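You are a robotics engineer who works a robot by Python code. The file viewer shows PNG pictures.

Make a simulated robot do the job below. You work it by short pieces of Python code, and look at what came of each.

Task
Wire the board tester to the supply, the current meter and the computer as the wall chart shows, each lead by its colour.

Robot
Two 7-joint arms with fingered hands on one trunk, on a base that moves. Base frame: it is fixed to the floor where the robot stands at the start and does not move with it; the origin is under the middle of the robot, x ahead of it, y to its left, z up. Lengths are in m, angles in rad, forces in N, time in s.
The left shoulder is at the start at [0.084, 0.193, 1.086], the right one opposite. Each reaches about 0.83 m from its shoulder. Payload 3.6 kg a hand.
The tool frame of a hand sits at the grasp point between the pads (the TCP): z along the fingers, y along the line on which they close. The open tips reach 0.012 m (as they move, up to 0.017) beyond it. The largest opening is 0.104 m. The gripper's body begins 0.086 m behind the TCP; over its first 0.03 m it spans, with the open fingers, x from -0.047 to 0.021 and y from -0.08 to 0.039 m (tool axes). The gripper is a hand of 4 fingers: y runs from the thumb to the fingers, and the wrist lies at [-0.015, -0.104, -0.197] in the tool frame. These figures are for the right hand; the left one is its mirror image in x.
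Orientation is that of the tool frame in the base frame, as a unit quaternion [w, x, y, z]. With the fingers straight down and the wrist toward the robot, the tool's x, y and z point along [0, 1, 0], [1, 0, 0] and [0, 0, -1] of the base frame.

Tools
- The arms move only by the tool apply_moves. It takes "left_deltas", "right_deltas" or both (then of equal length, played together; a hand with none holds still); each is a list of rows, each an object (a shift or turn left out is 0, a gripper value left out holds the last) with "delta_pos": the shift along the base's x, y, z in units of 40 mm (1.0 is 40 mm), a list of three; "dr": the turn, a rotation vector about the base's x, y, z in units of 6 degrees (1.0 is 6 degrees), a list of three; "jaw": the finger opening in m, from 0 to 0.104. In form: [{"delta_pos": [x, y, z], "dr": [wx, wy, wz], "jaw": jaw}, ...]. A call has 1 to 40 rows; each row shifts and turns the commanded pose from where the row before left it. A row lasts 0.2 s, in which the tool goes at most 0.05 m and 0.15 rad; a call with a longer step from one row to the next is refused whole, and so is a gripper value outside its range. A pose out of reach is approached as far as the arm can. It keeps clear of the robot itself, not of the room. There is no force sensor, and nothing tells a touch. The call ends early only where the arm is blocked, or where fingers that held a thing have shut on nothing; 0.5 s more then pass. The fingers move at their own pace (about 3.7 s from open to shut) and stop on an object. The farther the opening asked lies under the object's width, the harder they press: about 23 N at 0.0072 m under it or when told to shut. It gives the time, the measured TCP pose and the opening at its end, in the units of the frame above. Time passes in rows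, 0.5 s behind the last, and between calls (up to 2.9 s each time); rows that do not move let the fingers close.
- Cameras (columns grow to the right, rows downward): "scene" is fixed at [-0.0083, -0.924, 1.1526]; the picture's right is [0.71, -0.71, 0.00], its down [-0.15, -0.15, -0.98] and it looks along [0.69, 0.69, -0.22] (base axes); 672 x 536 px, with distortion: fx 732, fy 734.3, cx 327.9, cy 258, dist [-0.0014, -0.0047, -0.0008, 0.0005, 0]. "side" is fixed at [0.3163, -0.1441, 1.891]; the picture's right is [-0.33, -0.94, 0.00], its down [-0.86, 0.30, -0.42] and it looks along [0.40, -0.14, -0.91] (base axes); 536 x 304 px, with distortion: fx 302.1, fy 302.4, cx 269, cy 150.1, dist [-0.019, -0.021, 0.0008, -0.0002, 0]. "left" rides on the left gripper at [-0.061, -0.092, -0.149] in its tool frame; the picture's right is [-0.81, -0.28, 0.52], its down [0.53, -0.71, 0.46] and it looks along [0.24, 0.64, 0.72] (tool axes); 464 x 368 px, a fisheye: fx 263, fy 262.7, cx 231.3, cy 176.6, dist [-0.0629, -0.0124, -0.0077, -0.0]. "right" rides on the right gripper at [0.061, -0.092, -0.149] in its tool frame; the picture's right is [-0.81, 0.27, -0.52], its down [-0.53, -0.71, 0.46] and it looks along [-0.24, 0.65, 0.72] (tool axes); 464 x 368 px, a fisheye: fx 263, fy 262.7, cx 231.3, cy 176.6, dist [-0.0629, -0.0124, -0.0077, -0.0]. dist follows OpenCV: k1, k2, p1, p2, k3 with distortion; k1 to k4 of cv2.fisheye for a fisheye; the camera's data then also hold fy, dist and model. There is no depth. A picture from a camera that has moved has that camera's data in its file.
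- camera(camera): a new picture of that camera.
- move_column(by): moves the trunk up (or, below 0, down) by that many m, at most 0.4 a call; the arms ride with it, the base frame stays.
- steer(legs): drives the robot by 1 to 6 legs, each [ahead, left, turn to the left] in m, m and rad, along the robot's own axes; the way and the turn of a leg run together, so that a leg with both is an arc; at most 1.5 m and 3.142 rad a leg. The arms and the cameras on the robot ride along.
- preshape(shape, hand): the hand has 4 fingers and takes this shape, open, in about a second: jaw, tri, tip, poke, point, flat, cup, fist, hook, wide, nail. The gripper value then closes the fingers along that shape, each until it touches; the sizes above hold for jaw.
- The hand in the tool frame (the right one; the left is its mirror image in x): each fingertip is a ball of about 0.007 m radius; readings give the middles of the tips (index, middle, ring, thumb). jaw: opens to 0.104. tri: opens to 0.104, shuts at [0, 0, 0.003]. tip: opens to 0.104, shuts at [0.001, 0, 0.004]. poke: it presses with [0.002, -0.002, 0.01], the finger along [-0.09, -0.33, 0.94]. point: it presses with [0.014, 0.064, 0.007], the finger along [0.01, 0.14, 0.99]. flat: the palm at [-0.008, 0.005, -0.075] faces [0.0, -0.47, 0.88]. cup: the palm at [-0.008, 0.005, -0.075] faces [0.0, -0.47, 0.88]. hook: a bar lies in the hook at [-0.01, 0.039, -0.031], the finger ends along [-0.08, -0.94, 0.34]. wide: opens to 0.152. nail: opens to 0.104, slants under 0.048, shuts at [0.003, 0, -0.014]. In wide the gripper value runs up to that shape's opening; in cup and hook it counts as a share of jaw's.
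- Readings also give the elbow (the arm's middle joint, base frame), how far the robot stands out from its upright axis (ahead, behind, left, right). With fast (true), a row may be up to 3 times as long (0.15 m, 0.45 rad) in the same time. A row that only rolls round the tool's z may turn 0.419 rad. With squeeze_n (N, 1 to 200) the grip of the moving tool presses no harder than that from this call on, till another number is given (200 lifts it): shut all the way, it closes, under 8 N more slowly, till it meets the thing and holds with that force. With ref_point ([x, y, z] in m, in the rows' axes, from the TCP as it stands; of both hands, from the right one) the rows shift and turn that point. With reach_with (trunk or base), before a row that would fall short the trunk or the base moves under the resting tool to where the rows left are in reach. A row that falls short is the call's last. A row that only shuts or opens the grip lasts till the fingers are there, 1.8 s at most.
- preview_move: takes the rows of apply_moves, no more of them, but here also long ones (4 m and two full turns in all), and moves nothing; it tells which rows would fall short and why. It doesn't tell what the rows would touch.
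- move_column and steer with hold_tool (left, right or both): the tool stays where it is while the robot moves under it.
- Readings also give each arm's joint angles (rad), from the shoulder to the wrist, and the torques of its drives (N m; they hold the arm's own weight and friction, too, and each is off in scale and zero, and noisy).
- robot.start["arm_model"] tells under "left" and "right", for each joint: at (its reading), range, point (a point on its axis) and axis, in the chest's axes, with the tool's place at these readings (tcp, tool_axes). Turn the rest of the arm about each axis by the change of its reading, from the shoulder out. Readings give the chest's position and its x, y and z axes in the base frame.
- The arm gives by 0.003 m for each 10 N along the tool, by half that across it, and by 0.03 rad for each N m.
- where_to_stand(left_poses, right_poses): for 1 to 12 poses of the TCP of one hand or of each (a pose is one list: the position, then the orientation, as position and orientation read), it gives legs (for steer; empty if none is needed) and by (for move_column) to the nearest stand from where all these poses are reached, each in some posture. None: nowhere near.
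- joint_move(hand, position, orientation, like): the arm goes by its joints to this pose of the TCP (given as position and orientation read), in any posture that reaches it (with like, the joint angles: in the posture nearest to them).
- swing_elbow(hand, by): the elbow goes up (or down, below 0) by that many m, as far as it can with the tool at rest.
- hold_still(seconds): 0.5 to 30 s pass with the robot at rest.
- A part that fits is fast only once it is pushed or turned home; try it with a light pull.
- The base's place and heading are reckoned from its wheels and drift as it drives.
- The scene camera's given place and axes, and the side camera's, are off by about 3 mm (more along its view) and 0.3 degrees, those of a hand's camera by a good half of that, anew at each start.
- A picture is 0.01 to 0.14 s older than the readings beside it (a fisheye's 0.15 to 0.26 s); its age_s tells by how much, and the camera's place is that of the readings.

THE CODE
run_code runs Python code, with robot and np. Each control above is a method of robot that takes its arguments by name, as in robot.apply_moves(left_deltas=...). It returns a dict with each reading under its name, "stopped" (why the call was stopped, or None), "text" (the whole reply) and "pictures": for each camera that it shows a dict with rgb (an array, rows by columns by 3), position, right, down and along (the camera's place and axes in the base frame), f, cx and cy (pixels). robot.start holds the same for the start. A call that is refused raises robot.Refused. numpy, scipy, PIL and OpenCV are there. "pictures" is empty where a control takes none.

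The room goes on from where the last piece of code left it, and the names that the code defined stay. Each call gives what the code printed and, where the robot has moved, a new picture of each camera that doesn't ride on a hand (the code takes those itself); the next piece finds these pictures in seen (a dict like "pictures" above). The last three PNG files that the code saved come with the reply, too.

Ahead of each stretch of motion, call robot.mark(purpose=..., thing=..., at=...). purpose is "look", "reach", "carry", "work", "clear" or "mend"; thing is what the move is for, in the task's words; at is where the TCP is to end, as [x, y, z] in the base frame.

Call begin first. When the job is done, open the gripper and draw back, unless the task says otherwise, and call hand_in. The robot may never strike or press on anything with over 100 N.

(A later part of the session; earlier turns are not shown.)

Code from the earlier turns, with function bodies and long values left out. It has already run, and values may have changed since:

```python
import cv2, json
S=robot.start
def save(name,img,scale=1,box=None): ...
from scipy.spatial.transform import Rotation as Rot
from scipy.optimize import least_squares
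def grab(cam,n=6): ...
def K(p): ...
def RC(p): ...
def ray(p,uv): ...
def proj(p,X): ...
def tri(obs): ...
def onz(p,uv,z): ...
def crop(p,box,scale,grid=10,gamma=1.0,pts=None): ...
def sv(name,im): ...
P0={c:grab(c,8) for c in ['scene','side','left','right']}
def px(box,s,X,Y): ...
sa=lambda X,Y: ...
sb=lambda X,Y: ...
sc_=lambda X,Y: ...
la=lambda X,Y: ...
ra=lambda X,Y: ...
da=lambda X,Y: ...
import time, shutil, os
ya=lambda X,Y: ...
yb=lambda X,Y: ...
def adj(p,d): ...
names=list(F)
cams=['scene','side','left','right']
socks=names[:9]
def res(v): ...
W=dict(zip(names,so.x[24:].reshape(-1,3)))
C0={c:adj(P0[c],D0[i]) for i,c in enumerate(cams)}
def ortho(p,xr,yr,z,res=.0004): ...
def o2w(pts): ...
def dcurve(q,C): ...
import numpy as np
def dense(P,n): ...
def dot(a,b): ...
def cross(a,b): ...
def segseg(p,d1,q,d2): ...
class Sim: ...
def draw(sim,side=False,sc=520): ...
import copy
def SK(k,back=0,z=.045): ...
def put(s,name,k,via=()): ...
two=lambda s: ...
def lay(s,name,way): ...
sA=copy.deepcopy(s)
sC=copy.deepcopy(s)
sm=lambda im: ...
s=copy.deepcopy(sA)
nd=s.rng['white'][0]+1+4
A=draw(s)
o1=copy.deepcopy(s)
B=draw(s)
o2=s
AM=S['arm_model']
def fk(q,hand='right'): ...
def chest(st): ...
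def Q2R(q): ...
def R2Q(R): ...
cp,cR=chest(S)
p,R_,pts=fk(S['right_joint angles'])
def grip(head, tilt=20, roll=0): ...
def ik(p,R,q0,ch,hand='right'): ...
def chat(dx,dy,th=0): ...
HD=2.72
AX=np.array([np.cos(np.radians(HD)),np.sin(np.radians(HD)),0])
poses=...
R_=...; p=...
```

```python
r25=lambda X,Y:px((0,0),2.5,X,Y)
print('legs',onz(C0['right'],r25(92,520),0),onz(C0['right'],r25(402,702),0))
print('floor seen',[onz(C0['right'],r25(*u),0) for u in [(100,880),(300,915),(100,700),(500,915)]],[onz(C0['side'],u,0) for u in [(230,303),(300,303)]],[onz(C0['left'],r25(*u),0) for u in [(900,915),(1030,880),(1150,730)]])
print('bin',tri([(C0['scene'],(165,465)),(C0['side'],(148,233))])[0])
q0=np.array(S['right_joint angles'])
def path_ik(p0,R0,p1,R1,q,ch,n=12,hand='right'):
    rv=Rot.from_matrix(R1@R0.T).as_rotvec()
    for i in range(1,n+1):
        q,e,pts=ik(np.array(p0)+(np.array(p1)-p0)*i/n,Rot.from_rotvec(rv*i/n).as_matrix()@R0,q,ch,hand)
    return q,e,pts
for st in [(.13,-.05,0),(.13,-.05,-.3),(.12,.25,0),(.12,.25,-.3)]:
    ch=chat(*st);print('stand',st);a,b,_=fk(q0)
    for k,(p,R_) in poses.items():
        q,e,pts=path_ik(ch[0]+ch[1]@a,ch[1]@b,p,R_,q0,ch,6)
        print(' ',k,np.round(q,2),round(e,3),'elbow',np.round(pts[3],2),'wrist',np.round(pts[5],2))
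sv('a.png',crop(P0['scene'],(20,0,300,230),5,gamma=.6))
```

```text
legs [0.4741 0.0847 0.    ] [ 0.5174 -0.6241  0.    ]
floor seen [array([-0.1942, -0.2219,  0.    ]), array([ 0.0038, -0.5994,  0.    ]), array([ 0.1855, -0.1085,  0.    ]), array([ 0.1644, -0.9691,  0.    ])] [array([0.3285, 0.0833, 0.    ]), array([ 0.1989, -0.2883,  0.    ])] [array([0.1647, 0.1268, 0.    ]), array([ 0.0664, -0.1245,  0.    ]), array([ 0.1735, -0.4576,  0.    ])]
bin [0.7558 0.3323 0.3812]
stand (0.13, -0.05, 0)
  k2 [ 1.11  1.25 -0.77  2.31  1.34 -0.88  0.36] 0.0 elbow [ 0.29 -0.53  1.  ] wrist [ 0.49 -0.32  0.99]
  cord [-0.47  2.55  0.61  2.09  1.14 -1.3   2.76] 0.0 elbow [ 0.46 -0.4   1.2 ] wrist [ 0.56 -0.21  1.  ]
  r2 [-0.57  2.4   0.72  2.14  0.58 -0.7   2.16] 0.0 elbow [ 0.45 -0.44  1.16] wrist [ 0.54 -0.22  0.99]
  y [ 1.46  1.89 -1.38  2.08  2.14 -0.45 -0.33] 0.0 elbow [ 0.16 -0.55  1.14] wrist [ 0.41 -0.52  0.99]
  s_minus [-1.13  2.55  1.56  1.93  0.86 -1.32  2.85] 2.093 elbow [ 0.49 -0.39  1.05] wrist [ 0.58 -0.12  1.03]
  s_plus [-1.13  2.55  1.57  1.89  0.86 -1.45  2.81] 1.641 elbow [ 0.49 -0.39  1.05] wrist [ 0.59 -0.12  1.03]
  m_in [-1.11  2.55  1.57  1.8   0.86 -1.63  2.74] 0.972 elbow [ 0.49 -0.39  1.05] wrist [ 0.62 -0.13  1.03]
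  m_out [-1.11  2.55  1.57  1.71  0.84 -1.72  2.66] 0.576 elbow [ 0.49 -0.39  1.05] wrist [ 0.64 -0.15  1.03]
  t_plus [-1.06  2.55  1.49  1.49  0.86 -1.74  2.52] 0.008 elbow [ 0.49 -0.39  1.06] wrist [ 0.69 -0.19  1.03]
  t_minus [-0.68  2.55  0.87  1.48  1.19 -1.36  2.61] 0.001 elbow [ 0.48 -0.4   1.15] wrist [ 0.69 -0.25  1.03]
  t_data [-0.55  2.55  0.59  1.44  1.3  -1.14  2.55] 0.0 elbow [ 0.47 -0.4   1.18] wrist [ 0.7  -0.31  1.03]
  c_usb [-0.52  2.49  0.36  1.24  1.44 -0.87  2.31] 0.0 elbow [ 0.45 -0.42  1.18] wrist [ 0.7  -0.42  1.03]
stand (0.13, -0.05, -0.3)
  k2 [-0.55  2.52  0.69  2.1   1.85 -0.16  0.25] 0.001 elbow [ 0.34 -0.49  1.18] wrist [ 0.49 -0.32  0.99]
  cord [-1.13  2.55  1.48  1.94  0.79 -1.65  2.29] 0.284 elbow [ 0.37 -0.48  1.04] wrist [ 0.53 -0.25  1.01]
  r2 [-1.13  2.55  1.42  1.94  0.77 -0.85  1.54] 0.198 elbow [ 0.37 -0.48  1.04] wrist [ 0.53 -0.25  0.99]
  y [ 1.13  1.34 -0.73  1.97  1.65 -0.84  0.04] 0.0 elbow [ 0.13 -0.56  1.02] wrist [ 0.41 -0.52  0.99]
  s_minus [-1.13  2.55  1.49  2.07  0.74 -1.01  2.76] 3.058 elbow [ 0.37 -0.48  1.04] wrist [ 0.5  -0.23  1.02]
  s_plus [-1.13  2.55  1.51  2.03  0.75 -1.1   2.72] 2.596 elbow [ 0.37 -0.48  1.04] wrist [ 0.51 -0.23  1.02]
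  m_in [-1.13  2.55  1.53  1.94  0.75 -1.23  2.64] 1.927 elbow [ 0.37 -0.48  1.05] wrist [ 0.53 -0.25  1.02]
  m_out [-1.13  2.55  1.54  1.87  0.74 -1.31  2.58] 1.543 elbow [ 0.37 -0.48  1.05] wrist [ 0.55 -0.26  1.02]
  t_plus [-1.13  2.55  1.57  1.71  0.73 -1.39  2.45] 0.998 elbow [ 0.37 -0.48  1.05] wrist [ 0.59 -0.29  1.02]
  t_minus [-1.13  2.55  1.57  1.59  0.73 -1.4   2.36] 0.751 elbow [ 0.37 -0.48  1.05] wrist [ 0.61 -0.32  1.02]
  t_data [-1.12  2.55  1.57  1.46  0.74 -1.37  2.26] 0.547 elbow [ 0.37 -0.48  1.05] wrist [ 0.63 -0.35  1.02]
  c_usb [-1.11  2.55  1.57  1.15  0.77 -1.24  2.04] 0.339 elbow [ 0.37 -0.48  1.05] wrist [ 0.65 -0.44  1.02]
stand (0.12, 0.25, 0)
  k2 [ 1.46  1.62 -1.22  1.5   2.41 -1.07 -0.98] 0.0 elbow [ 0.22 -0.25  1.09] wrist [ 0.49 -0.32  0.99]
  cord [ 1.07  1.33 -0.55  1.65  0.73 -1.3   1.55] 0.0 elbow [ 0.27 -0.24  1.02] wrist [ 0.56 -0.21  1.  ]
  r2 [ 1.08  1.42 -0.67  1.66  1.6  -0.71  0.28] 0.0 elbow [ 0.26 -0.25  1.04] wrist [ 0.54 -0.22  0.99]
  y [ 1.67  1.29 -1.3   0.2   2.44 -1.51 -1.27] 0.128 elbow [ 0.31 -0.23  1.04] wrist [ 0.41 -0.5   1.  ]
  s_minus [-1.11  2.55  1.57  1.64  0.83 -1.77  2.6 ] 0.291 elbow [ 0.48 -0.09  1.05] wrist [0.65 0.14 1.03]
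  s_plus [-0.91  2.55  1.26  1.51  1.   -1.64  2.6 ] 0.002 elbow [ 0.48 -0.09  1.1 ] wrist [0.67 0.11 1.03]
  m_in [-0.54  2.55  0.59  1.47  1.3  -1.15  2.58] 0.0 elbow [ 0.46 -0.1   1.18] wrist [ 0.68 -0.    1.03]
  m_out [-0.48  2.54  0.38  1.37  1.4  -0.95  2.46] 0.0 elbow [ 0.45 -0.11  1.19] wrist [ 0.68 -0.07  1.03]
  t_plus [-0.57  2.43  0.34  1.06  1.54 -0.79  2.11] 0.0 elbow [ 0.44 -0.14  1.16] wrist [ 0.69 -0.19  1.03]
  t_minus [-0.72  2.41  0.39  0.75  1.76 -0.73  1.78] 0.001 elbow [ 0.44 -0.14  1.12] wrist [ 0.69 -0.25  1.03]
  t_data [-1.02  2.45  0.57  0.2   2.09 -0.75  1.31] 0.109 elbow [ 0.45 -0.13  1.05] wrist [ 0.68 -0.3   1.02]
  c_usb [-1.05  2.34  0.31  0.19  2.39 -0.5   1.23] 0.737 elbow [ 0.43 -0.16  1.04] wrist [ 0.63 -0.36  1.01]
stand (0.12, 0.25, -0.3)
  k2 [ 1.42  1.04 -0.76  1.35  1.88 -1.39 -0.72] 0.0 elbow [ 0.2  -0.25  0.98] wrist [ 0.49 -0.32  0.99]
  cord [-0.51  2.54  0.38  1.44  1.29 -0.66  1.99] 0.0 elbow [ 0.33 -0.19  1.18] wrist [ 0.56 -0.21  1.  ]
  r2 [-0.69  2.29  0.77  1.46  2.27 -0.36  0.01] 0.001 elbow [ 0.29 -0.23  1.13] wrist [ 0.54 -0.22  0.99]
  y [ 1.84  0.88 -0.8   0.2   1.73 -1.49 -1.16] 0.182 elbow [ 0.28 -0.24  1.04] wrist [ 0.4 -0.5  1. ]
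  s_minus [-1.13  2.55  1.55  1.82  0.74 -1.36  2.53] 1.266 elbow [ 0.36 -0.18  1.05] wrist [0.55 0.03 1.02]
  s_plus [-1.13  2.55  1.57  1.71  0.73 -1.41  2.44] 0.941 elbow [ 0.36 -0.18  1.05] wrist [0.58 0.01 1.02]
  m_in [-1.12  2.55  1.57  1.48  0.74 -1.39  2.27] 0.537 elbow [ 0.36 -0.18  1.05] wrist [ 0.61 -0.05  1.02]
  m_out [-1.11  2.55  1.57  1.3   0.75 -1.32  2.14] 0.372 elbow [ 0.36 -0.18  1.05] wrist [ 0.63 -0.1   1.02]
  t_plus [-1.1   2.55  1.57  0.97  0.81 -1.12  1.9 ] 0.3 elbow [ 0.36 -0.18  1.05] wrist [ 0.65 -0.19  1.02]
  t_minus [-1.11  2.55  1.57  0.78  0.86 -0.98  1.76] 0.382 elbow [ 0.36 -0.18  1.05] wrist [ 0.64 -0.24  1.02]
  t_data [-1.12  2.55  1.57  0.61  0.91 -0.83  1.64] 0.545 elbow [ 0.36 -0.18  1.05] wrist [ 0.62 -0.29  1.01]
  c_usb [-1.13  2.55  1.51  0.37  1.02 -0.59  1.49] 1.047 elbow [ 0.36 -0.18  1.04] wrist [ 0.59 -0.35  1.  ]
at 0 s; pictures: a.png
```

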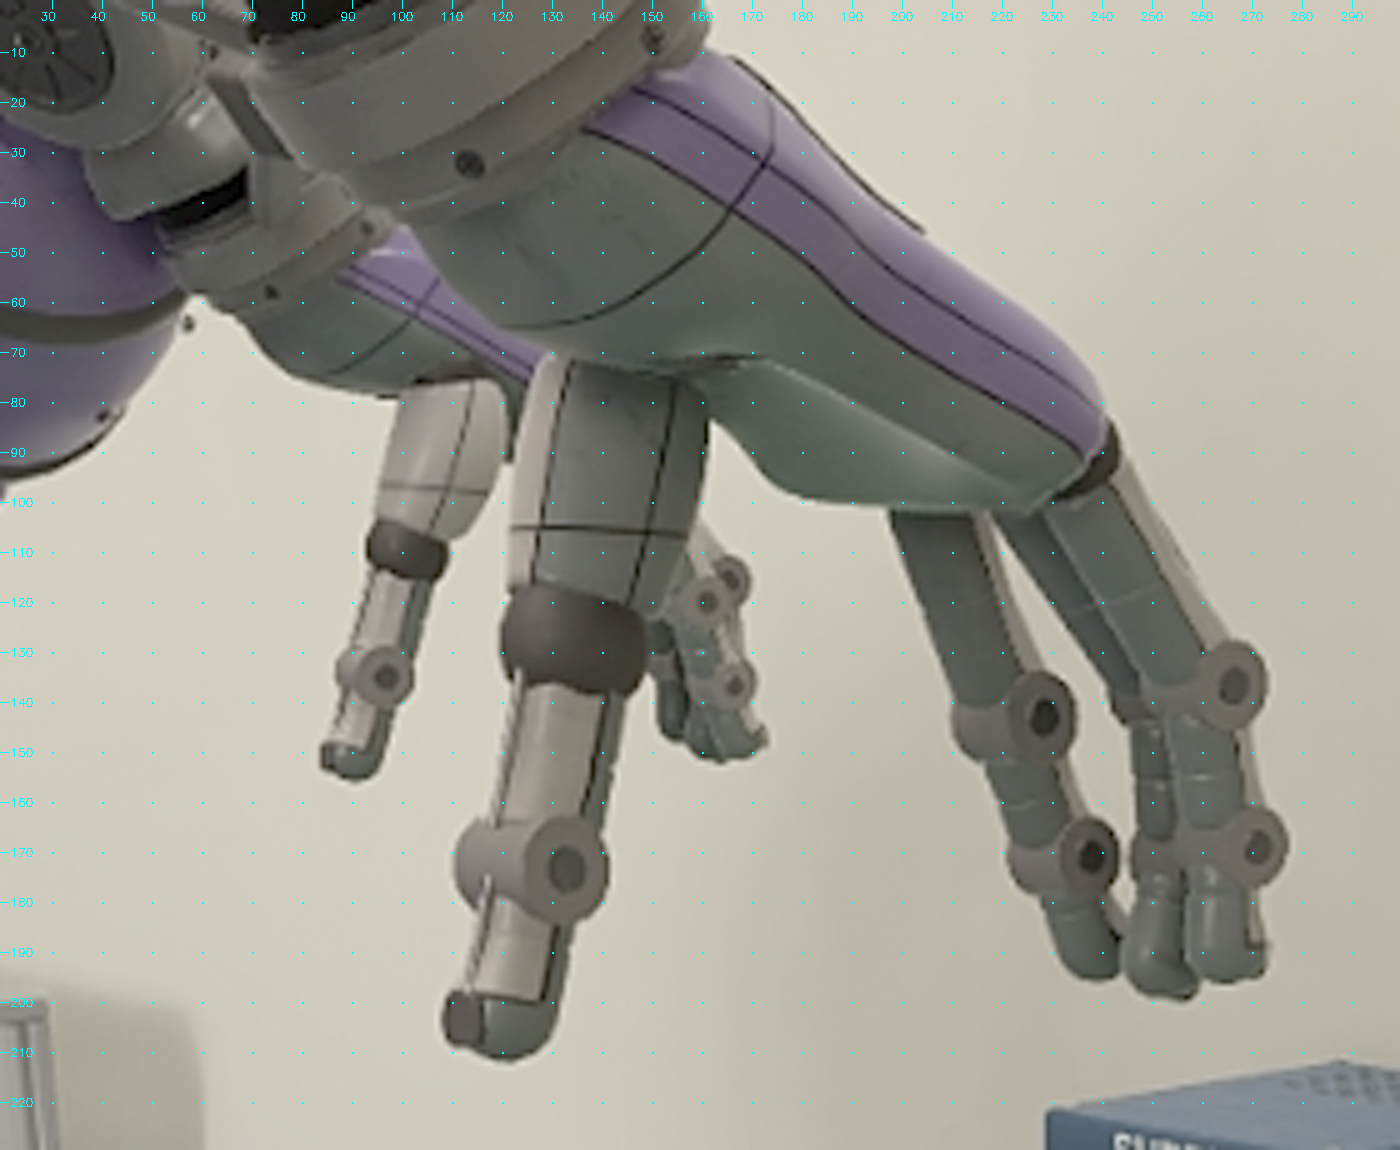

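```python
def ik(p,R,q0,ch,hand='right'):
    cp,cR=ch;pc=cR.T@(np.array(p)-cp);Rc=cR.T@R;rg=np.array(AM[hand]['range'])
    def f(q):
        a,b,_=fk(q,hand);return np.r_[(a-pc)*10,Rot.from_matrix(Rc.T@b).as_rotvec()*2,(q-q0)*.02,(q[1]-1.2)*.03]
    r=least_squares(f,np.clip(q0,rg[:,0]+.021,rg[:,1]-.021),bounds=(rg[:,0]+.02,rg[:,1]-.02),max_nfev=60)
    return r.x,np.linalg.norm(r.fun[:6]),cp+fk(r.x,hand)[2]@cR.T
qn=np.array([1.1,1.25,-.7,1.8,1.0,-1.1,1.0])
poses['hi_r']=([.62,-.52,1.3],grip(86));poses['hi_l']=([.66,0,1.3],grip(60));poses['cord2']=([.47,-.3,.82],grip(22,10));poses['hi_w']=([.55,-.48,1.3],grip(20))
for st in [(.14,-.05,0),(.14,-.03,.25),(.14,0.05,0),(.14,.05,.3),(.13,.2,.15),(.13,.3,0)]:
    ch=chat(*st);print('stand',st)
    for k,(p,R_) in poses.items():
        q,e,pts=ik(p,R_,qn,ch)
        print(' ',k,np.round(q,2),'OUT %.2f'%e if e>.01 else '','elbow',np.round(pts[3],2))
```

```text
stand (0.14, -0.05, 0)
  k2 [ 1.02  1.26 -0.69  2.34  1.33 -0.89  0.37]  elbow [ 0.29 -0.53  0.99]
  cord [ 1.63  0.89 -1.24  2.13  0.64 -1.99  2.26]  elbow [ 0.42 -0.47  0.98]
  r2 [ 1.33  0.86 -0.93  2.18  0.64 -1.27  1.29]  elbow [ 0.39 -0.46  0.93]
  y [ 1.66  1.91 -1.55  2.1   2.06 -0.5  -0.29]  elbow [ 0.16 -0.55  1.12]
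  s_minus [ 2.02 -0.38 -1.57  0.73  0.84 -1.85  2.66] OUT 0.23 elbow [ 0.5  -0.1   1.05]
  s_plus [ 1.91 -0.26 -1.34  0.84  0.56 -1.99  2.55]  elbow [ 0.51 -0.13  1.02]
  m_in [ 1.97  0.13 -1.49  1.27  0.78 -1.99  2.64]  elbow [ 0.53 -0.25  1.03]
  m_out [ 1.93  0.33 -1.42  1.42  0.71 -1.99  2.57]  elbow [ 0.52 -0.31  1.02]
  t_plus [ 1.68  0.54 -1.05  1.54  0.41 -1.99  2.24]  elbow [ 0.48 -0.38  0.97]
  t_minus [ 1.64  0.65 -0.97  1.54  0.4  -1.9   2.13]  elbow [ 0.46 -0.41  0.97]
  t_data [ 1.61  0.76 -0.91  1.5   0.41 -1.79  2.03]  elbow [ 0.44 -0.44  0.98]
  c_usb [ 1.6   0.88 -0.83  1.3   0.45 -1.55  1.83]  elbow [ 0.42 -0.47  0.99]
  hi_r [ 0.12  2.38  0.79  0.39  2.34 -1.77 -0.16]  elbow [ 0.35 -0.44  1.29]
  hi_l [ 2.83  0.04 -1.13  1.07  1.27 -1.99  1.58]  elbow [ 0.46 -0.23  1.29]
  cord2 [ 2.13  0.95 -1.91  2.49  1.06 -1.99  2.83] OUT 0.50 elbow [ 0.43 -0.48  1.07]
  hi_w [ 0.71  2.26  0.6   1.5   1.7  -1.79  1.43]  elbow [ 0.22 -0.47  1.3 ]
stand (0.14, -0.03, 0.25)
  k2 [ 1.22  1.86 -1.2   2.42  1.57 -0.34  0.19]  elbow [ 0.32 -0.5   1.14]
  cord [ 0.99  1.25 -0.59  2.3   0.63 -1.95  2.23]  elbow [ 0.41 -0.46  0.99]
  r2 [ 0.89  1.33 -0.57  2.34  0.67 -1.06  1.47]  elbow [ 0.39 -0.47  1.01]
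  y [ 2.09  2.32 -1.87  2.03  2.09 -0.73 -0.48]  elbow [ 0.14 -0.48  1.09]
  s_minus [ 2.06  0.   -1.63  1.03  1.   -1.99  2.84]  elbow [ 0.56 -0.09  1.06]
  s_plus [ 2.09  0.25 -1.67  1.33  1.05 -1.99  2.9 ]  elbow [ 0.58 -0.17  1.06]
  m_in [ 2.05  0.59 -1.61  1.62  0.96 -1.99  2.84]  elbow [ 0.57 -0.27  1.06]
  m_out [ 1.95  0.78 -1.48  1.72  0.84 -1.99  2.71]  elbow [ 0.55 -0.33  1.04]
  t_plus [ 1.5   0.97 -0.88  1.77  0.53 -1.99  2.31]  elbow [ 0.49 -0.39  0.98]
  t_minus [ 1.33  1.06 -0.67  1.74  0.49 -1.89  2.17]  elbow [ 0.46 -0.42  0.98]
  t_data [ 1.25  1.17 -0.59  1.67  0.54 -1.74  2.09]  elbow [ 0.44 -0.44  0.99]
  c_usb [ 1.17  1.3  -0.52  1.43  0.63 -1.45  1.91]  elbow [ 0.41 -0.46  1.02]
  hi_r [ 0.39  2.26  0.57  0.22  2.15 -1.89 -0.3 ] OUT 0.06 elbow [ 0.39 -0.4   1.29]
  hi_l [ 2.95  0.44 -1.36  1.38  1.47 -1.99  1.71] OUT 0.07 elbow [ 0.49 -0.25  1.3 ]
  cord2 [ 1.05  1.45 -0.78  2.49  1.   -1.99  2.5 ] OUT 0.82 elbow [ 0.39 -0.48  1.04]
  hi_w [ 1.13  2.15  0.31  1.5   1.5  -1.99  1.29]  elbow [ 0.27 -0.46  1.25]
stand (0.14, 0.05, 0)
  k2 [ 1.07  1.6  -0.84  2.18  1.87 -0.66 -0.2 ]  elbow [ 0.25 -0.45  1.08]
  cord [ 1.23  1.06 -0.74  2.11  0.53 -1.85  1.92]  elbow [ 0.34 -0.4   0.96]
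  r2 [ 1.15  1.13 -0.72  2.14  0.85 -1.04  1.08]  elbow [ 0.32 -0.42  0.97]
  y [ 1.81  1.89 -1.65  1.74  2.37 -0.75 -0.7 ]  elbow [ 0.16 -0.45  1.11]
  s_minus [ 1.97 -0.12 -1.49  1.02  0.76 -1.99  2.65]  elbow [ 0.53 -0.07  1.03]
  s_plus [ 1.99  0.11 -1.52  1.27  0.81 -1.99  2.68]  elbow [ 0.53 -0.15  1.04]
  m_in [ 1.9   0.41 -1.39  1.49  0.68 -1.99  2.53]  elbow [ 0.51 -0.24  1.02]
  m_out [ 1.74  0.55 -1.15  1.56  0.5  -1.99  2.33]  elbow [ 0.49 -0.28  0.99]
  t_plus [ 1.61  0.73 -0.92  1.54  0.41 -1.85  2.08]  elbow [ 0.45 -0.33  0.97]
  t_minus [ 1.58  0.82 -0.87  1.47  0.43 -1.73  1.98]  elbow [ 0.43 -0.35  0.98]
  t_data [ 1.58  0.88 -0.82  1.36  0.45 -1.59  1.87]  elbow [ 0.41 -0.37  0.99]
  c_usb [ 1.66  0.92 -0.82  0.98  0.51 -1.31  1.62]  elbow [ 0.42 -0.38  1.01]
  hi_r [ 0.09  2.33  0.65  0.2   2.41 -1.7  -0.38] OUT 0.44 elbow [ 0.35 -0.36  1.28]
  hi_l [ 2.83  0.33 -1.16  1.3   1.37 -1.99  1.53]  elbow [ 0.45 -0.22  1.28]
  cord2 [ 0.98  1.57 -0.71  2.49  0.82 -1.66  2.22] OUT 0.41 elbow [ 0.25 -0.45  1.08]
  hi_w [ 0.69  2.19  0.51  1.24  1.61 -1.71  1.13]  elbow [ 0.23 -0.39  1.28]
stand (0.14, 0.05, 0.3)
  k2 [ 1.82  2.07 -1.73  2.26  2.08 -0.59 -0.49]  elbow [ 0.25 -0.42  1.12]
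  cord [ 1.15  1.72 -0.96  2.27  0.78 -1.46  2.33]  elbow [ 0.37 -0.41  1.11]
  r2 [ 1.23  1.77 -1.11  2.29  0.71 -0.59  1.56]  elbow [ 0.36 -0.41  1.12]
  y [ 2.27  2.36 -1.87  1.68  2.15 -1.02 -0.69]  elbow [ 0.16 -0.4   1.05]
  s_minus [ 2.11  0.36 -1.7   1.44  1.09 -1.99  2.96]  elbow [ 0.59 -0.1   1.07]
  s_plus [ 2.09  0.58 -1.67  1.62  1.03 -1.99  2.92]  elbow [ 0.58 -0.17  1.07]
  m_in [ 1.94  0.9  -1.47  1.79  0.85 -1.99  2.72]  elbow [ 0.55 -0.26  1.04]
  m_out [ 1.64  1.04 -1.1   1.83  0.67 -1.99  2.49]  elbow [ 0.51 -0.3   1.01]
  t_plus [ 1.2   1.18 -0.56  1.78  0.55 -1.83  2.19]  elbow [ 0.45 -0.35  0.99]
  t_minus [ 1.1   1.31 -0.5   1.69  0.62 -1.66  2.13]  elbow [ 0.43 -0.37  1.02]
  t_data [ 1.06  1.42 -0.52  1.56  0.71 -1.47  2.06]  elbow [ 0.42 -0.39  1.04]
  c_usb [ 1.09  1.44 -0.54  1.18  0.8  -1.19  1.77]  elbow [ 0.41 -0.39  1.05]
  hi_r [ 0.56  2.18  0.5   0.2   2.   -1.8  -0.43] OUT 0.46 elbow [ 0.38 -0.34  1.28]
  hi_l [ 0.38  2.55  0.95  1.52  1.94 -1.61  1.56]  elbow [ 0.39 -0.24  1.35]
  cord2 [ 1.36  2.21 -1.45  2.49  0.84 -1.02  2.23] OUT 0.59 elbow [ 0.25 -0.4   1.2 ]
  hi_w [ 1.19  2.07  0.31  1.25  1.26 -1.99  0.98]  elbow [ 0.29 -0.39  1.23]
stand (0.13, 0.2, 0.15)
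  k2 [ 1.76  1.89 -1.61  1.75  2.43 -0.93 -0.96]  elbow [ 0.22 -0.29  1.11]
  cord [ 1.15  1.69 -0.92  1.89  0.84 -1.15  1.92]  elbow [ 0.3  -0.29  1.11]
  r2 [ 1.19  1.73 -1.04  1.89  1.58 -0.41  0.53]  elbow [ 0.29 -0.29  1.12]
  y [ 1.8   1.73 -1.84  0.79  2.84 -1.26 -1.25]  elbow [ 0.26 -0.29  1.09]
  s_minus [ 1.98  0.57 -1.51  1.6   0.84 -1.99  2.7 ]  elbow [ 0.53 -0.08  1.04]
  s_plus [ 1.83  0.74 -1.31  1.68  0.69 -1.99  2.52]  elbow [ 0.51 -0.13  1.01]
  m_in [ 1.48  0.88 -0.81  1.68  0.43 -1.93  2.15]  elbow [ 0.45 -0.18  0.97]
  m_out [ 1.42  1.   -0.72  1.62  0.46 -1.78  2.05]  elbow [ 0.43 -0.2   0.98]
  t_plus [ 1.37  1.13 -0.64  1.39  0.53 -1.52  1.85]  elbow [ 0.4  -0.23  1.  ]
  t_minus [ 1.41  1.14 -0.64  1.19  0.56 -1.37  1.71]  elbow [ 0.4  -0.23  1.01]
  t_data [ 1.53  1.12 -0.68  0.9   0.59 -1.21  1.52]  elbow [ 0.42 -0.23  1.02]
  c_usb [ 1.83  0.97 -0.58  0.2   0.46 -0.78  1.11] OUT 0.32 elbow [ 0.46 -0.19  1.05]
  hi_r [ 0.39  2.12  0.49  0.2   2.15 -1.46 -0.55] OUT 1.22 elbow [ 0.34 -0.22  1.25]
  hi_l [ 0.44  2.42  0.8   1.44  1.97 -1.5   1.22]  elbow [ 0.33 -0.16  1.33]
  cord2 [ 1.51  2.2  -1.56  2.32  0.65 -0.91  2.07]  elbow [ 0.16 -0.26  1.18]
  hi_w [ 0.41  2.27  0.38  0.21  1.73 -1.52  0.39] OUT 0.10 elbow [ 0.34 -0.2   1.29]
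stand (0.13, 0.3, 0)
  k2 [ 1.12  1.6  -0.9   1.29  2.47 -1.2  -1.13]  elbow [ 0.24 -0.2   1.08]
  cord [ 1.06  1.39 -0.57  1.52  0.81 -1.16  1.45]  elbow [ 0.27 -0.2   1.03]
  r2 [ 0.69  1.26 -0.06  1.52  1.57 -0.94  0.06]  elbow [ 0.25 -0.19  0.99]
  y [ 1.44  1.27 -0.23  0.2   1.59 -1.52 -1.27] OUT 0.42 elbow [ 0.31 -0.19  1.04]
  s_minus [ 1.75  0.55 -1.16  1.57  0.51 -1.99  2.34]  elbow [ 0.48 -0.03  0.99]
  s_plus [ 1.62  0.66 -0.96  1.58  0.4  -1.93  2.14]  elbow [ 0.45 -0.06  0.97]
  m_in [ 1.58  0.83 -0.86  1.48  0.43 -1.72  1.97]  elbow [ 0.41 -0.11  0.98]
  m_out [ 1.57  0.9  -0.81  1.34  0.46 -1.57  1.84]  elbow [ 0.4  -0.12  0.99]
  t_plus [ 1.67  0.92 -0.82  0.93  0.52 -1.28  1.58]  elbow [ 0.41 -0.13  1.01]
  t_minus [ 1.89  0.8  -0.93  0.4   0.6  -1.01  1.33]  elbow [ 0.44 -0.1   1.04]
  t_data [ 1.92  0.79 -0.84  0.2   0.57 -0.8   1.2 ] OUT 0.30 elbow [ 0.45 -0.1   1.05]
  c_usb [ 1.83  0.88 -0.59  0.2   0.41 -0.6   1.14] OUT 0.98 elbow [ 0.42 -0.12  1.04]
  hi_r [ 2.95  0.97 -0.06  0.22  0.11 -1.4  -0.69] OUT 1.73 elbow [ 0.32 -0.15  1.23]
  hi_l [ 0.32  2.41  0.81  1.26  2.03 -1.43  0.94]  elbow [ 0.3  -0.08  1.32]
  cord2 [ 1.4   2.01 -1.36  1.98  0.86 -0.75  1.76]  elbow [ 0.14 -0.19  1.16]
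  hi_w [ 0.18  2.23  0.65  0.2   1.69 -1.27  0.37] OUT 0.57 elbow [ 0.32 -0.13  1.26]
at 0 s; pictures: none, as the robot has not moved
```

```python
def ortho2(p,xr,yr,z,res=.002):
    im=ortho(p,xr,yr,z,res);return im
sv('a.png',np.hstack([ortho(C0[c],(-.4,.7),(-.7,.4),0,.002) for c in ['right','left','side']]))
o,d=ray(C0['scene'],(90,440));o2,d2=ray(C0['right'],r25(62,440))
for u in (77,86,106):
    o,d=ray(C0['scene'],(u,440))
    t=np.linalg.solve(np.array([d[:2],-d2[:2]]).T,o2[:2]-o[:2]);print(o+d*t[0])
for st in [(.12,.06,0),(.12,.06,.2),(.1,.04,.25)]:
    ch=chat(*st);print('stand',st)
    for k,(p,R_) in poses.items():
        if k[:2]=='hi':continue
        for roll in ([0,25,45] if k in socks[:4] else [0]):
            q,e,pts=ik(p,R_ if not roll else grip(HD,20,roll),qn,ch)
            print(' ',k,roll,np.round(q,2),'OUT %.2f'%e if e>.01 else '','elbow',np.round(pts[3],2))
```

```text
[ 0.3413 -0.1608  0.7592]
[0.4414 0.0282 0.6571]
[ 1.1072  1.2858 -0.0225]
stand (0.12, 0.06, 0)
  k2 0 [ 0.97  1.54 -0.69  2.1   1.88 -0.73 -0.23]  elbow [ 0.24 -0.44  1.07]
  cord 0 [ 1.27  1.04 -0.76  2.02  0.53 -1.81  1.87]  elbow [ 0.33 -0.39  0.96]
  r2 0 [ 1.2   1.1  -0.73  2.05  0.9  -1.03  1.01]  elbow [ 0.31 -0.4   0.97]
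  y 0 [ 0.27  0.9   0.77  1.65  1.53 -1.51 -0.39]  elbow [ 0.17 -0.39  0.91]
  s_minus 0 [ 1.89 -0.15 -1.31  0.93  0.52 -1.99  2.5 ]  elbow [ 0.5  -0.06  1.01]
  s_minus 25 [ 1.81  0.09 -1.11  1.24  0.71 -1.85  2.61]  elbow [ 0.5  -0.13  0.99]
  s_minus 45 [ 1.73  0.27 -1.03  1.38  0.93 -1.61  2.65]  elbow [ 0.49 -0.19  0.97]
  s_plus 0 [ 1.92  0.09 -1.4   1.18  0.66 -1.99  2.55]  elbow [ 0.51 -0.13  1.02]
  s_plus 25 [ 1.76  0.27 -1.06  1.38  0.73 -1.85  2.54]  elbow [ 0.49 -0.19  0.98]
  s_plus 45 [ 1.7   0.43 -0.97  1.46  0.98 -1.61  2.56]  elbow [ 0.48 -0.24  0.97]
  m_in 0 [ 1.81  0.38 -1.23  1.4   0.52 -1.99  2.38]  elbow [ 0.49 -0.22  1.  ]
  m_in 25 [ 1.71  0.52 -0.97  1.48  0.76 -1.8   2.38]  elbow [ 0.47 -0.27  0.98]
  m_in 45 [ 1.65  0.64 -0.88  1.46  1.06 -1.57  2.36]  elbow [ 0.44 -0.3   0.98]
  m_out 0 [ 1.7   0.5  -1.04  1.46  0.39 -1.96  2.21]  elbow [ 0.47 -0.26  0.97]
  m_out 25 [ 1.68  0.65 -0.91  1.46  0.79 -1.74  2.25]  elbow [ 0.45 -0.3   0.98]
  m_out 45 [ 1.63  0.74 -0.82  1.39  1.11 -1.55  2.19]  elbow [ 0.43 -0.33  0.98]
  t_plus 0 [ 1.65  0.7  -0.94  1.43  0.41 -1.78  2.04]  elbow [ 0.43 -0.32  0.98]
  t_minus 0 [ 1.64  0.78 -0.89  1.35  0.42 -1.66  1.94]  elbow [ 0.42 -0.34  0.98]
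  t_data 0 [ 1.64  0.84 -0.86  1.22  0.45 -1.53  1.82]  elbow [ 0.41 -0.35  0.99]
  c_usb 0 [ 1.77  0.83 -0.88  0.76  0.51 -1.22  1.55]  elbow [ 0.42 -0.35  1.02]
  cord2 0 [ 1.01  1.58 -0.75  2.49  0.77 -1.62  2.23] OUT 0.25 elbow [ 0.23 -0.44  1.08]
stand (0.12, 0.06, 0.2)
  k2 0 [ 1.6   1.87 -1.48  2.16  2.13 -0.58 -0.47]  elbow [ 0.25 -0.42  1.12]
  cord 0 [ 0.98  1.45 -0.62  2.14  0.71 -1.61  2.11]  elbow [ 0.34 -0.4   1.05]
  r2 0 [ 1.    1.55 -0.74  2.17  0.89 -0.72  1.29]  elbow [ 0.33 -0.41  1.07]
  y 0 [ 2.17  2.13 -1.87  1.64  2.25 -0.92 -0.7 ]  elbow [ 0.16 -0.41  1.08]
  s_minus 0 [ 2.04  0.21 -1.58  1.25  0.92 -1.99  2.78]  elbow [ 0.55 -0.09  1.05]
  s_minus 25 [ 1.71  0.38 -1.    1.49  0.72 -1.95  2.68]  elbow [ 0.53 -0.15  0.97]
  s_minus 45 [ 1.62  0.55 -0.9   1.61  0.94 -1.67  2.73]  elbow [ 0.51 -0.2   0.96]
  s_plus 0 [ 2.02  0.43 -1.55  1.44  0.89 -1.99  2.75]  elbow [ 0.55 -0.15  1.05]
  s_plus 25 [ 1.65  0.56 -0.93  1.61  0.75 -1.93  2.6 ]  elbow [ 0.52 -0.2   0.97]
  s_plus 45 [ 1.56  0.72 -0.82  1.66  1.   -1.65  2.63]  elbow [ 0.49 -0.25  0.96]
  m_in 0 [ 1.86  0.72 -1.34  1.62  0.71 -1.99  2.56]  elbow [ 0.52 -0.24  1.02]
  m_in 25 [ 1.55  0.81 -0.79  1.67  0.8  -1.85  2.43]  elbow [ 0.48 -0.28  0.97]
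  m_in 45 [ 1.46  0.94 -0.69  1.64  1.11 -1.57  2.41]  elbow [ 0.45 -0.31  0.98]
  m_out 0 [ 1.62  0.83 -0.99  1.66  0.51 -1.99  2.31]  elbow [ 0.48 -0.28  0.98]
  m_out 25 [ 1.48  0.94 -0.71  1.65  0.84 -1.76  2.3 ]  elbow [ 0.45 -0.31  0.98]
  m_out 45 [ 1.4   1.05 -0.62  1.56  1.19 -1.52  2.24]  elbow [ 0.43 -0.34  0.99]
  t_plus 0 [ 1.43  1.   -0.72  1.61  0.46 -1.81  2.08]  elbow [ 0.44 -0.33  0.98]
  t_minus 0 [ 1.38  1.08 -0.66  1.51  0.5  -1.67  1.98]  elbow [ 0.42 -0.35  0.99]
  t_data 0 [ 1.36  1.14 -0.62  1.38  0.53 -1.53  1.87]  elbow [ 0.41 -0.36  1.  ]
  c_usb 0 [ 1.47  1.15 -0.65  0.96  0.59 -1.25  1.59]  elbow [ 0.42 -0.36  1.01]
  cord2 0 [ 1.29  1.98 -1.23  2.49  0.83 -1.26  2.29] OUT 0.40 elbow [ 0.24 -0.41  1.17]
stand (0.1, 0.04, 0.25)
  k2 0 [ 1.58  1.87 -1.46  2.16  2.09 -0.55 -0.4 ]  elbow [ 0.26 -0.44  1.12]
  cord 0 [ 0.98  1.43 -0.6   2.11  0.71 -1.64  2.12]  elbow [ 0.35 -0.41  1.04]
  r2 0 [ 0.99  1.53 -0.71  2.14  0.87 -0.75  1.32]  elbow [ 0.34 -0.42  1.06]
  y 0 [ 2.18  2.16 -1.87  1.67  2.22 -0.89 -0.64]  elbow [ 0.15 -0.43  1.07]
  s_minus 0 [ 2.    0.19 -1.5   1.13  0.83 -1.99  2.7 ]  elbow [ 0.54 -0.08  1.04]
  s_minus 25 [ 1.74  0.38 -1.    1.4   0.71 -1.91  2.67]  elbow [ 0.52 -0.14  0.98]
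  s_minus 45 [ 1.64  0.55 -0.9   1.53  0.93 -1.65  2.72]  elbow [ 0.51 -0.2   0.97]
  s_plus 0 [ 1.99  0.42 -1.5   1.35  0.84 -1.99  2.7 ]  elbow [ 0.54 -0.15  1.04]
  s_plus 25 [ 1.67  0.55 -0.92  1.53  0.74 -1.91  2.59]  elbow [ 0.51 -0.2   0.97]
  s_plus 45 [ 1.58  0.71 -0.82  1.6   0.99 -1.63  2.62]  elbow [ 0.49 -0.25  0.97]
  m_in 0 [ 1.84  0.71 -1.29  1.54  0.68 -1.99  2.53]  elbow [ 0.51 -0.24  1.02]
  m_in 25 [ 1.56  0.8  -0.79  1.61  0.79 -1.84  2.43]  elbow [ 0.48 -0.28  0.97]
  m_in 45 [ 1.47  0.93 -0.69  1.59  1.1  -1.57  2.42]  elbow [ 0.45 -0.32  0.98]
  m_out 0 [ 1.61  0.81 -0.96  1.59  0.48 -1.99  2.29]  elbow [ 0.48 -0.28  0.98]
  m_out 25 [ 1.49  0.94 -0.71  1.59  0.83 -1.76  2.3 ]  elbow [ 0.45 -0.32  0.98]
  m_out 45 [ 1.41  1.05 -0.61  1.52  1.17 -1.52  2.25]  elbow [ 0.43 -0.34  0.99]
  t_plus 0 [ 1.44  0.99 -0.73  1.56  0.46 -1.81  2.09]  elbow [ 0.44 -0.33  0.98]
  t_minus 0 [ 1.39  1.08 -0.67  1.47  0.49 -1.68  2.  ]  elbow [ 0.42 -0.35  0.99]
  t_data 0 [ 1.36  1.15 -0.62  1.35  0.53 -1.54  1.89]  elbow [ 0.41 -0.36  1.  ]
  c_usb 0 [ 1.47  1.16 -0.65  0.94  0.58 -1.26  1.61]  elbow [ 0.42 -0.37  1.02]
  cord2 0 [ 1.26  1.93 -1.18  2.49  0.85 -1.35  2.36] OUT 0.39 elbow [ 0.26 -0.43  1.16]
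at 0 s; pictures: a.png
```

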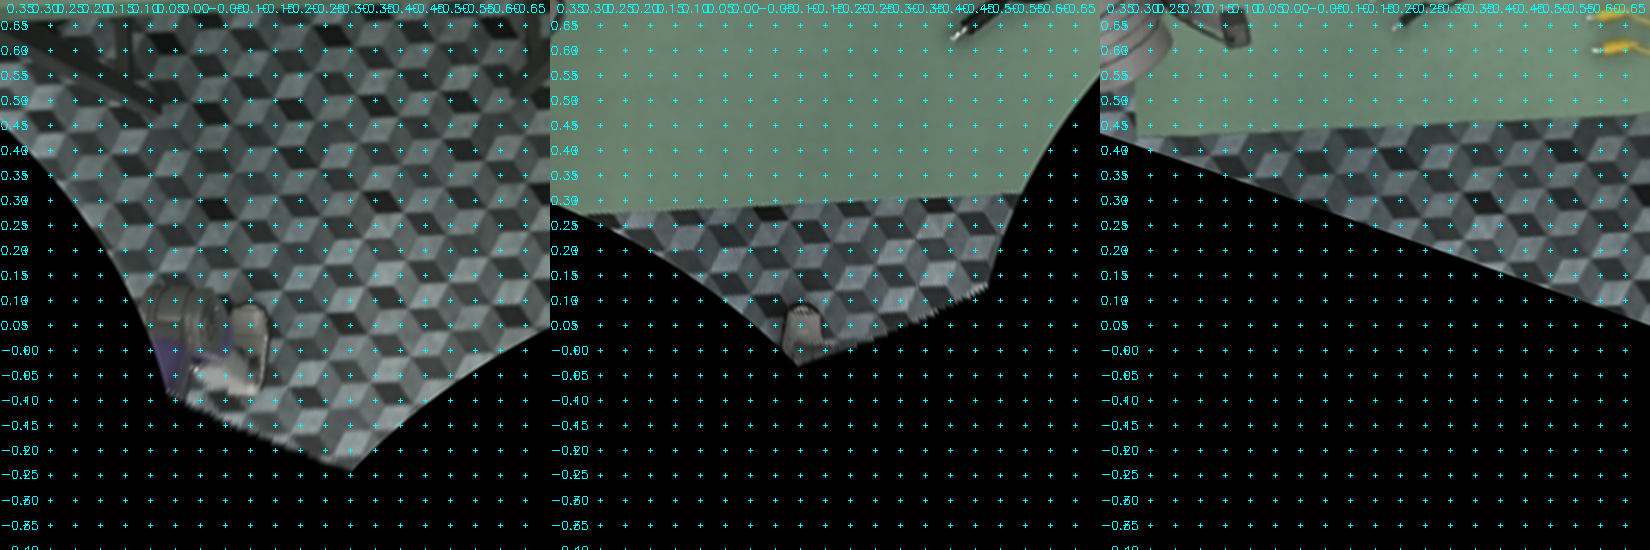

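```python
robot.mark(purpose='reach',thing='black lead, near plug',at=[.519,-.19,.812])
st=robot.steer(legs=[[.126,.058,.2]]);print(st['text'])
st=robot.preshape(shape='tip',hand='right');print(st['text'])
P1={c:grab(c,6) for c in cams}
sv('a.png',crop(P1['scene'],(60,0,420,300),4,0,gamma=.6))
allW=np.array([W[k] for k in names])
sv('b.png',crop(P1['right'],(0,0,464,368),3,20,.8,proj(P1['right'],allW)))
sv('c.png',crop(P1['left'],(0,0,464,368),3,20,.8,proj(P1['left'],allW)))
```

```text
t: 1.9
left_position: [0.6361, 0.194, 1.0777]
left_orientation: [0.0, 0.631, 0.776, 0.001]
left_grip_width: 0.1036
left_shape: jaw
left_fingertips: [[-0.0061, 0.058, 0.003], [0.0114, 0.059, 0.0039], [0.0284, 0.06, 0.0001], [-0.0001, -0.0595, 0.0023]]
left_joint angles: [2.18, 0.311, -0.965, 1.78, 1.019, -2.011, 1.159]
left_joint torques: [13.65, 0.87, 4.29, 0.56, -0.55, 0.36, 0.13]
left_elbow: [0.4452, 0.4129, 1.1102]
right_position: [0.5278, -0.2742, 1.0733]
right_orientation: [0.0, 0.63, 0.776, -0.001]
right_grip_width: 0.1037
right_shape: jaw
right_fingertips: [[0.0061, 0.0581, 0.0033], [-0.0106, 0.059, 0.0043], [-0.0277, 0.0586, -0.0004], [-0.0001, -0.0581, 0.0016]]
right_joint angles: [1.464, 2.363, -0.625, 2.154, 2.161, -0.979, 0.047]
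right_joint torques: [0.12, 4.93, 8.4, -3.17, 0.06, 0.65, 0.04]
right_elbow: [0.1436, -0.3601, 1.2405]
trunk travel left (down, up): [-0.317, 0.219]
robot x, y, heading: [0.1166, 0.0703, 0.205]
stands out: [0.606, 0.281, 0.334, 0.505]
chest position: [0.1864, 0.0846, 1.0966]
chest axes: [[0.8172, 0.1713, -0.5503], [-0.2051, 0.9787, 0.0002], [0.5386, 0.1127, 0.835]]
t: 2.8
left_position: [0.6366, 0.1945, 1.0775]
left_orientation: [0.0, 0.631, 0.776, 0.001]
left_grip_width: 0.1036
left_shape: jaw
left_fingertips: [[-0.0061, 0.058, 0.003], [0.0114, 0.059, 0.0039], [0.0284, 0.06, 0.0001], [-0.0001, -0.0595, 0.0023]]
left_joint angles: [2.18, 0.311, -0.965, 1.78, 1.019, -2.011, 1.159]
left_joint torques: [13.75, 0.51, 4.52, 0.47, -0.59, 0.36, 0.16]
left_elbow: [0.446, 0.4105, 1.1107]
right_position: [0.5285, -0.2724, 1.0725]
right_orientation: [0.0, 0.63, 0.776, -0.001]
right_grip_width: 0.0987
right_shape: tip
right_fingertips: [[-0.0004, 0.0578, 0.0034], [-0.0092, -0.0027, -0.0447], [-0.025, -0.0069, -0.0496], [-0.0001, -0.0581, 0.0016]]
right_joint angles: [1.464, 2.363, -0.625, 2.154, 2.161, -0.979, 0.047]
right_joint torques: [0.15, 5.35, 8.78, -3.24, 0.02, 0.65, 0.06]
right_elbow: [0.1446, -0.3571, 1.2368]
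trunk travel left (down, up): [-0.317, 0.219]
robot x, y, heading: [0.1169, 0.0705, 0.205]
stands out: [0.607, 0.281, 0.334, 0.505]
chest position: [0.1867, 0.0849, 1.0981]
chest axes: [[0.817, 0.1713, -0.5506], [-0.2052, 0.9787, 0.0], [0.5389, 0.113, 0.8348]]
at 3 s; pictures: scene, side, a.png, b.png, c.png
```

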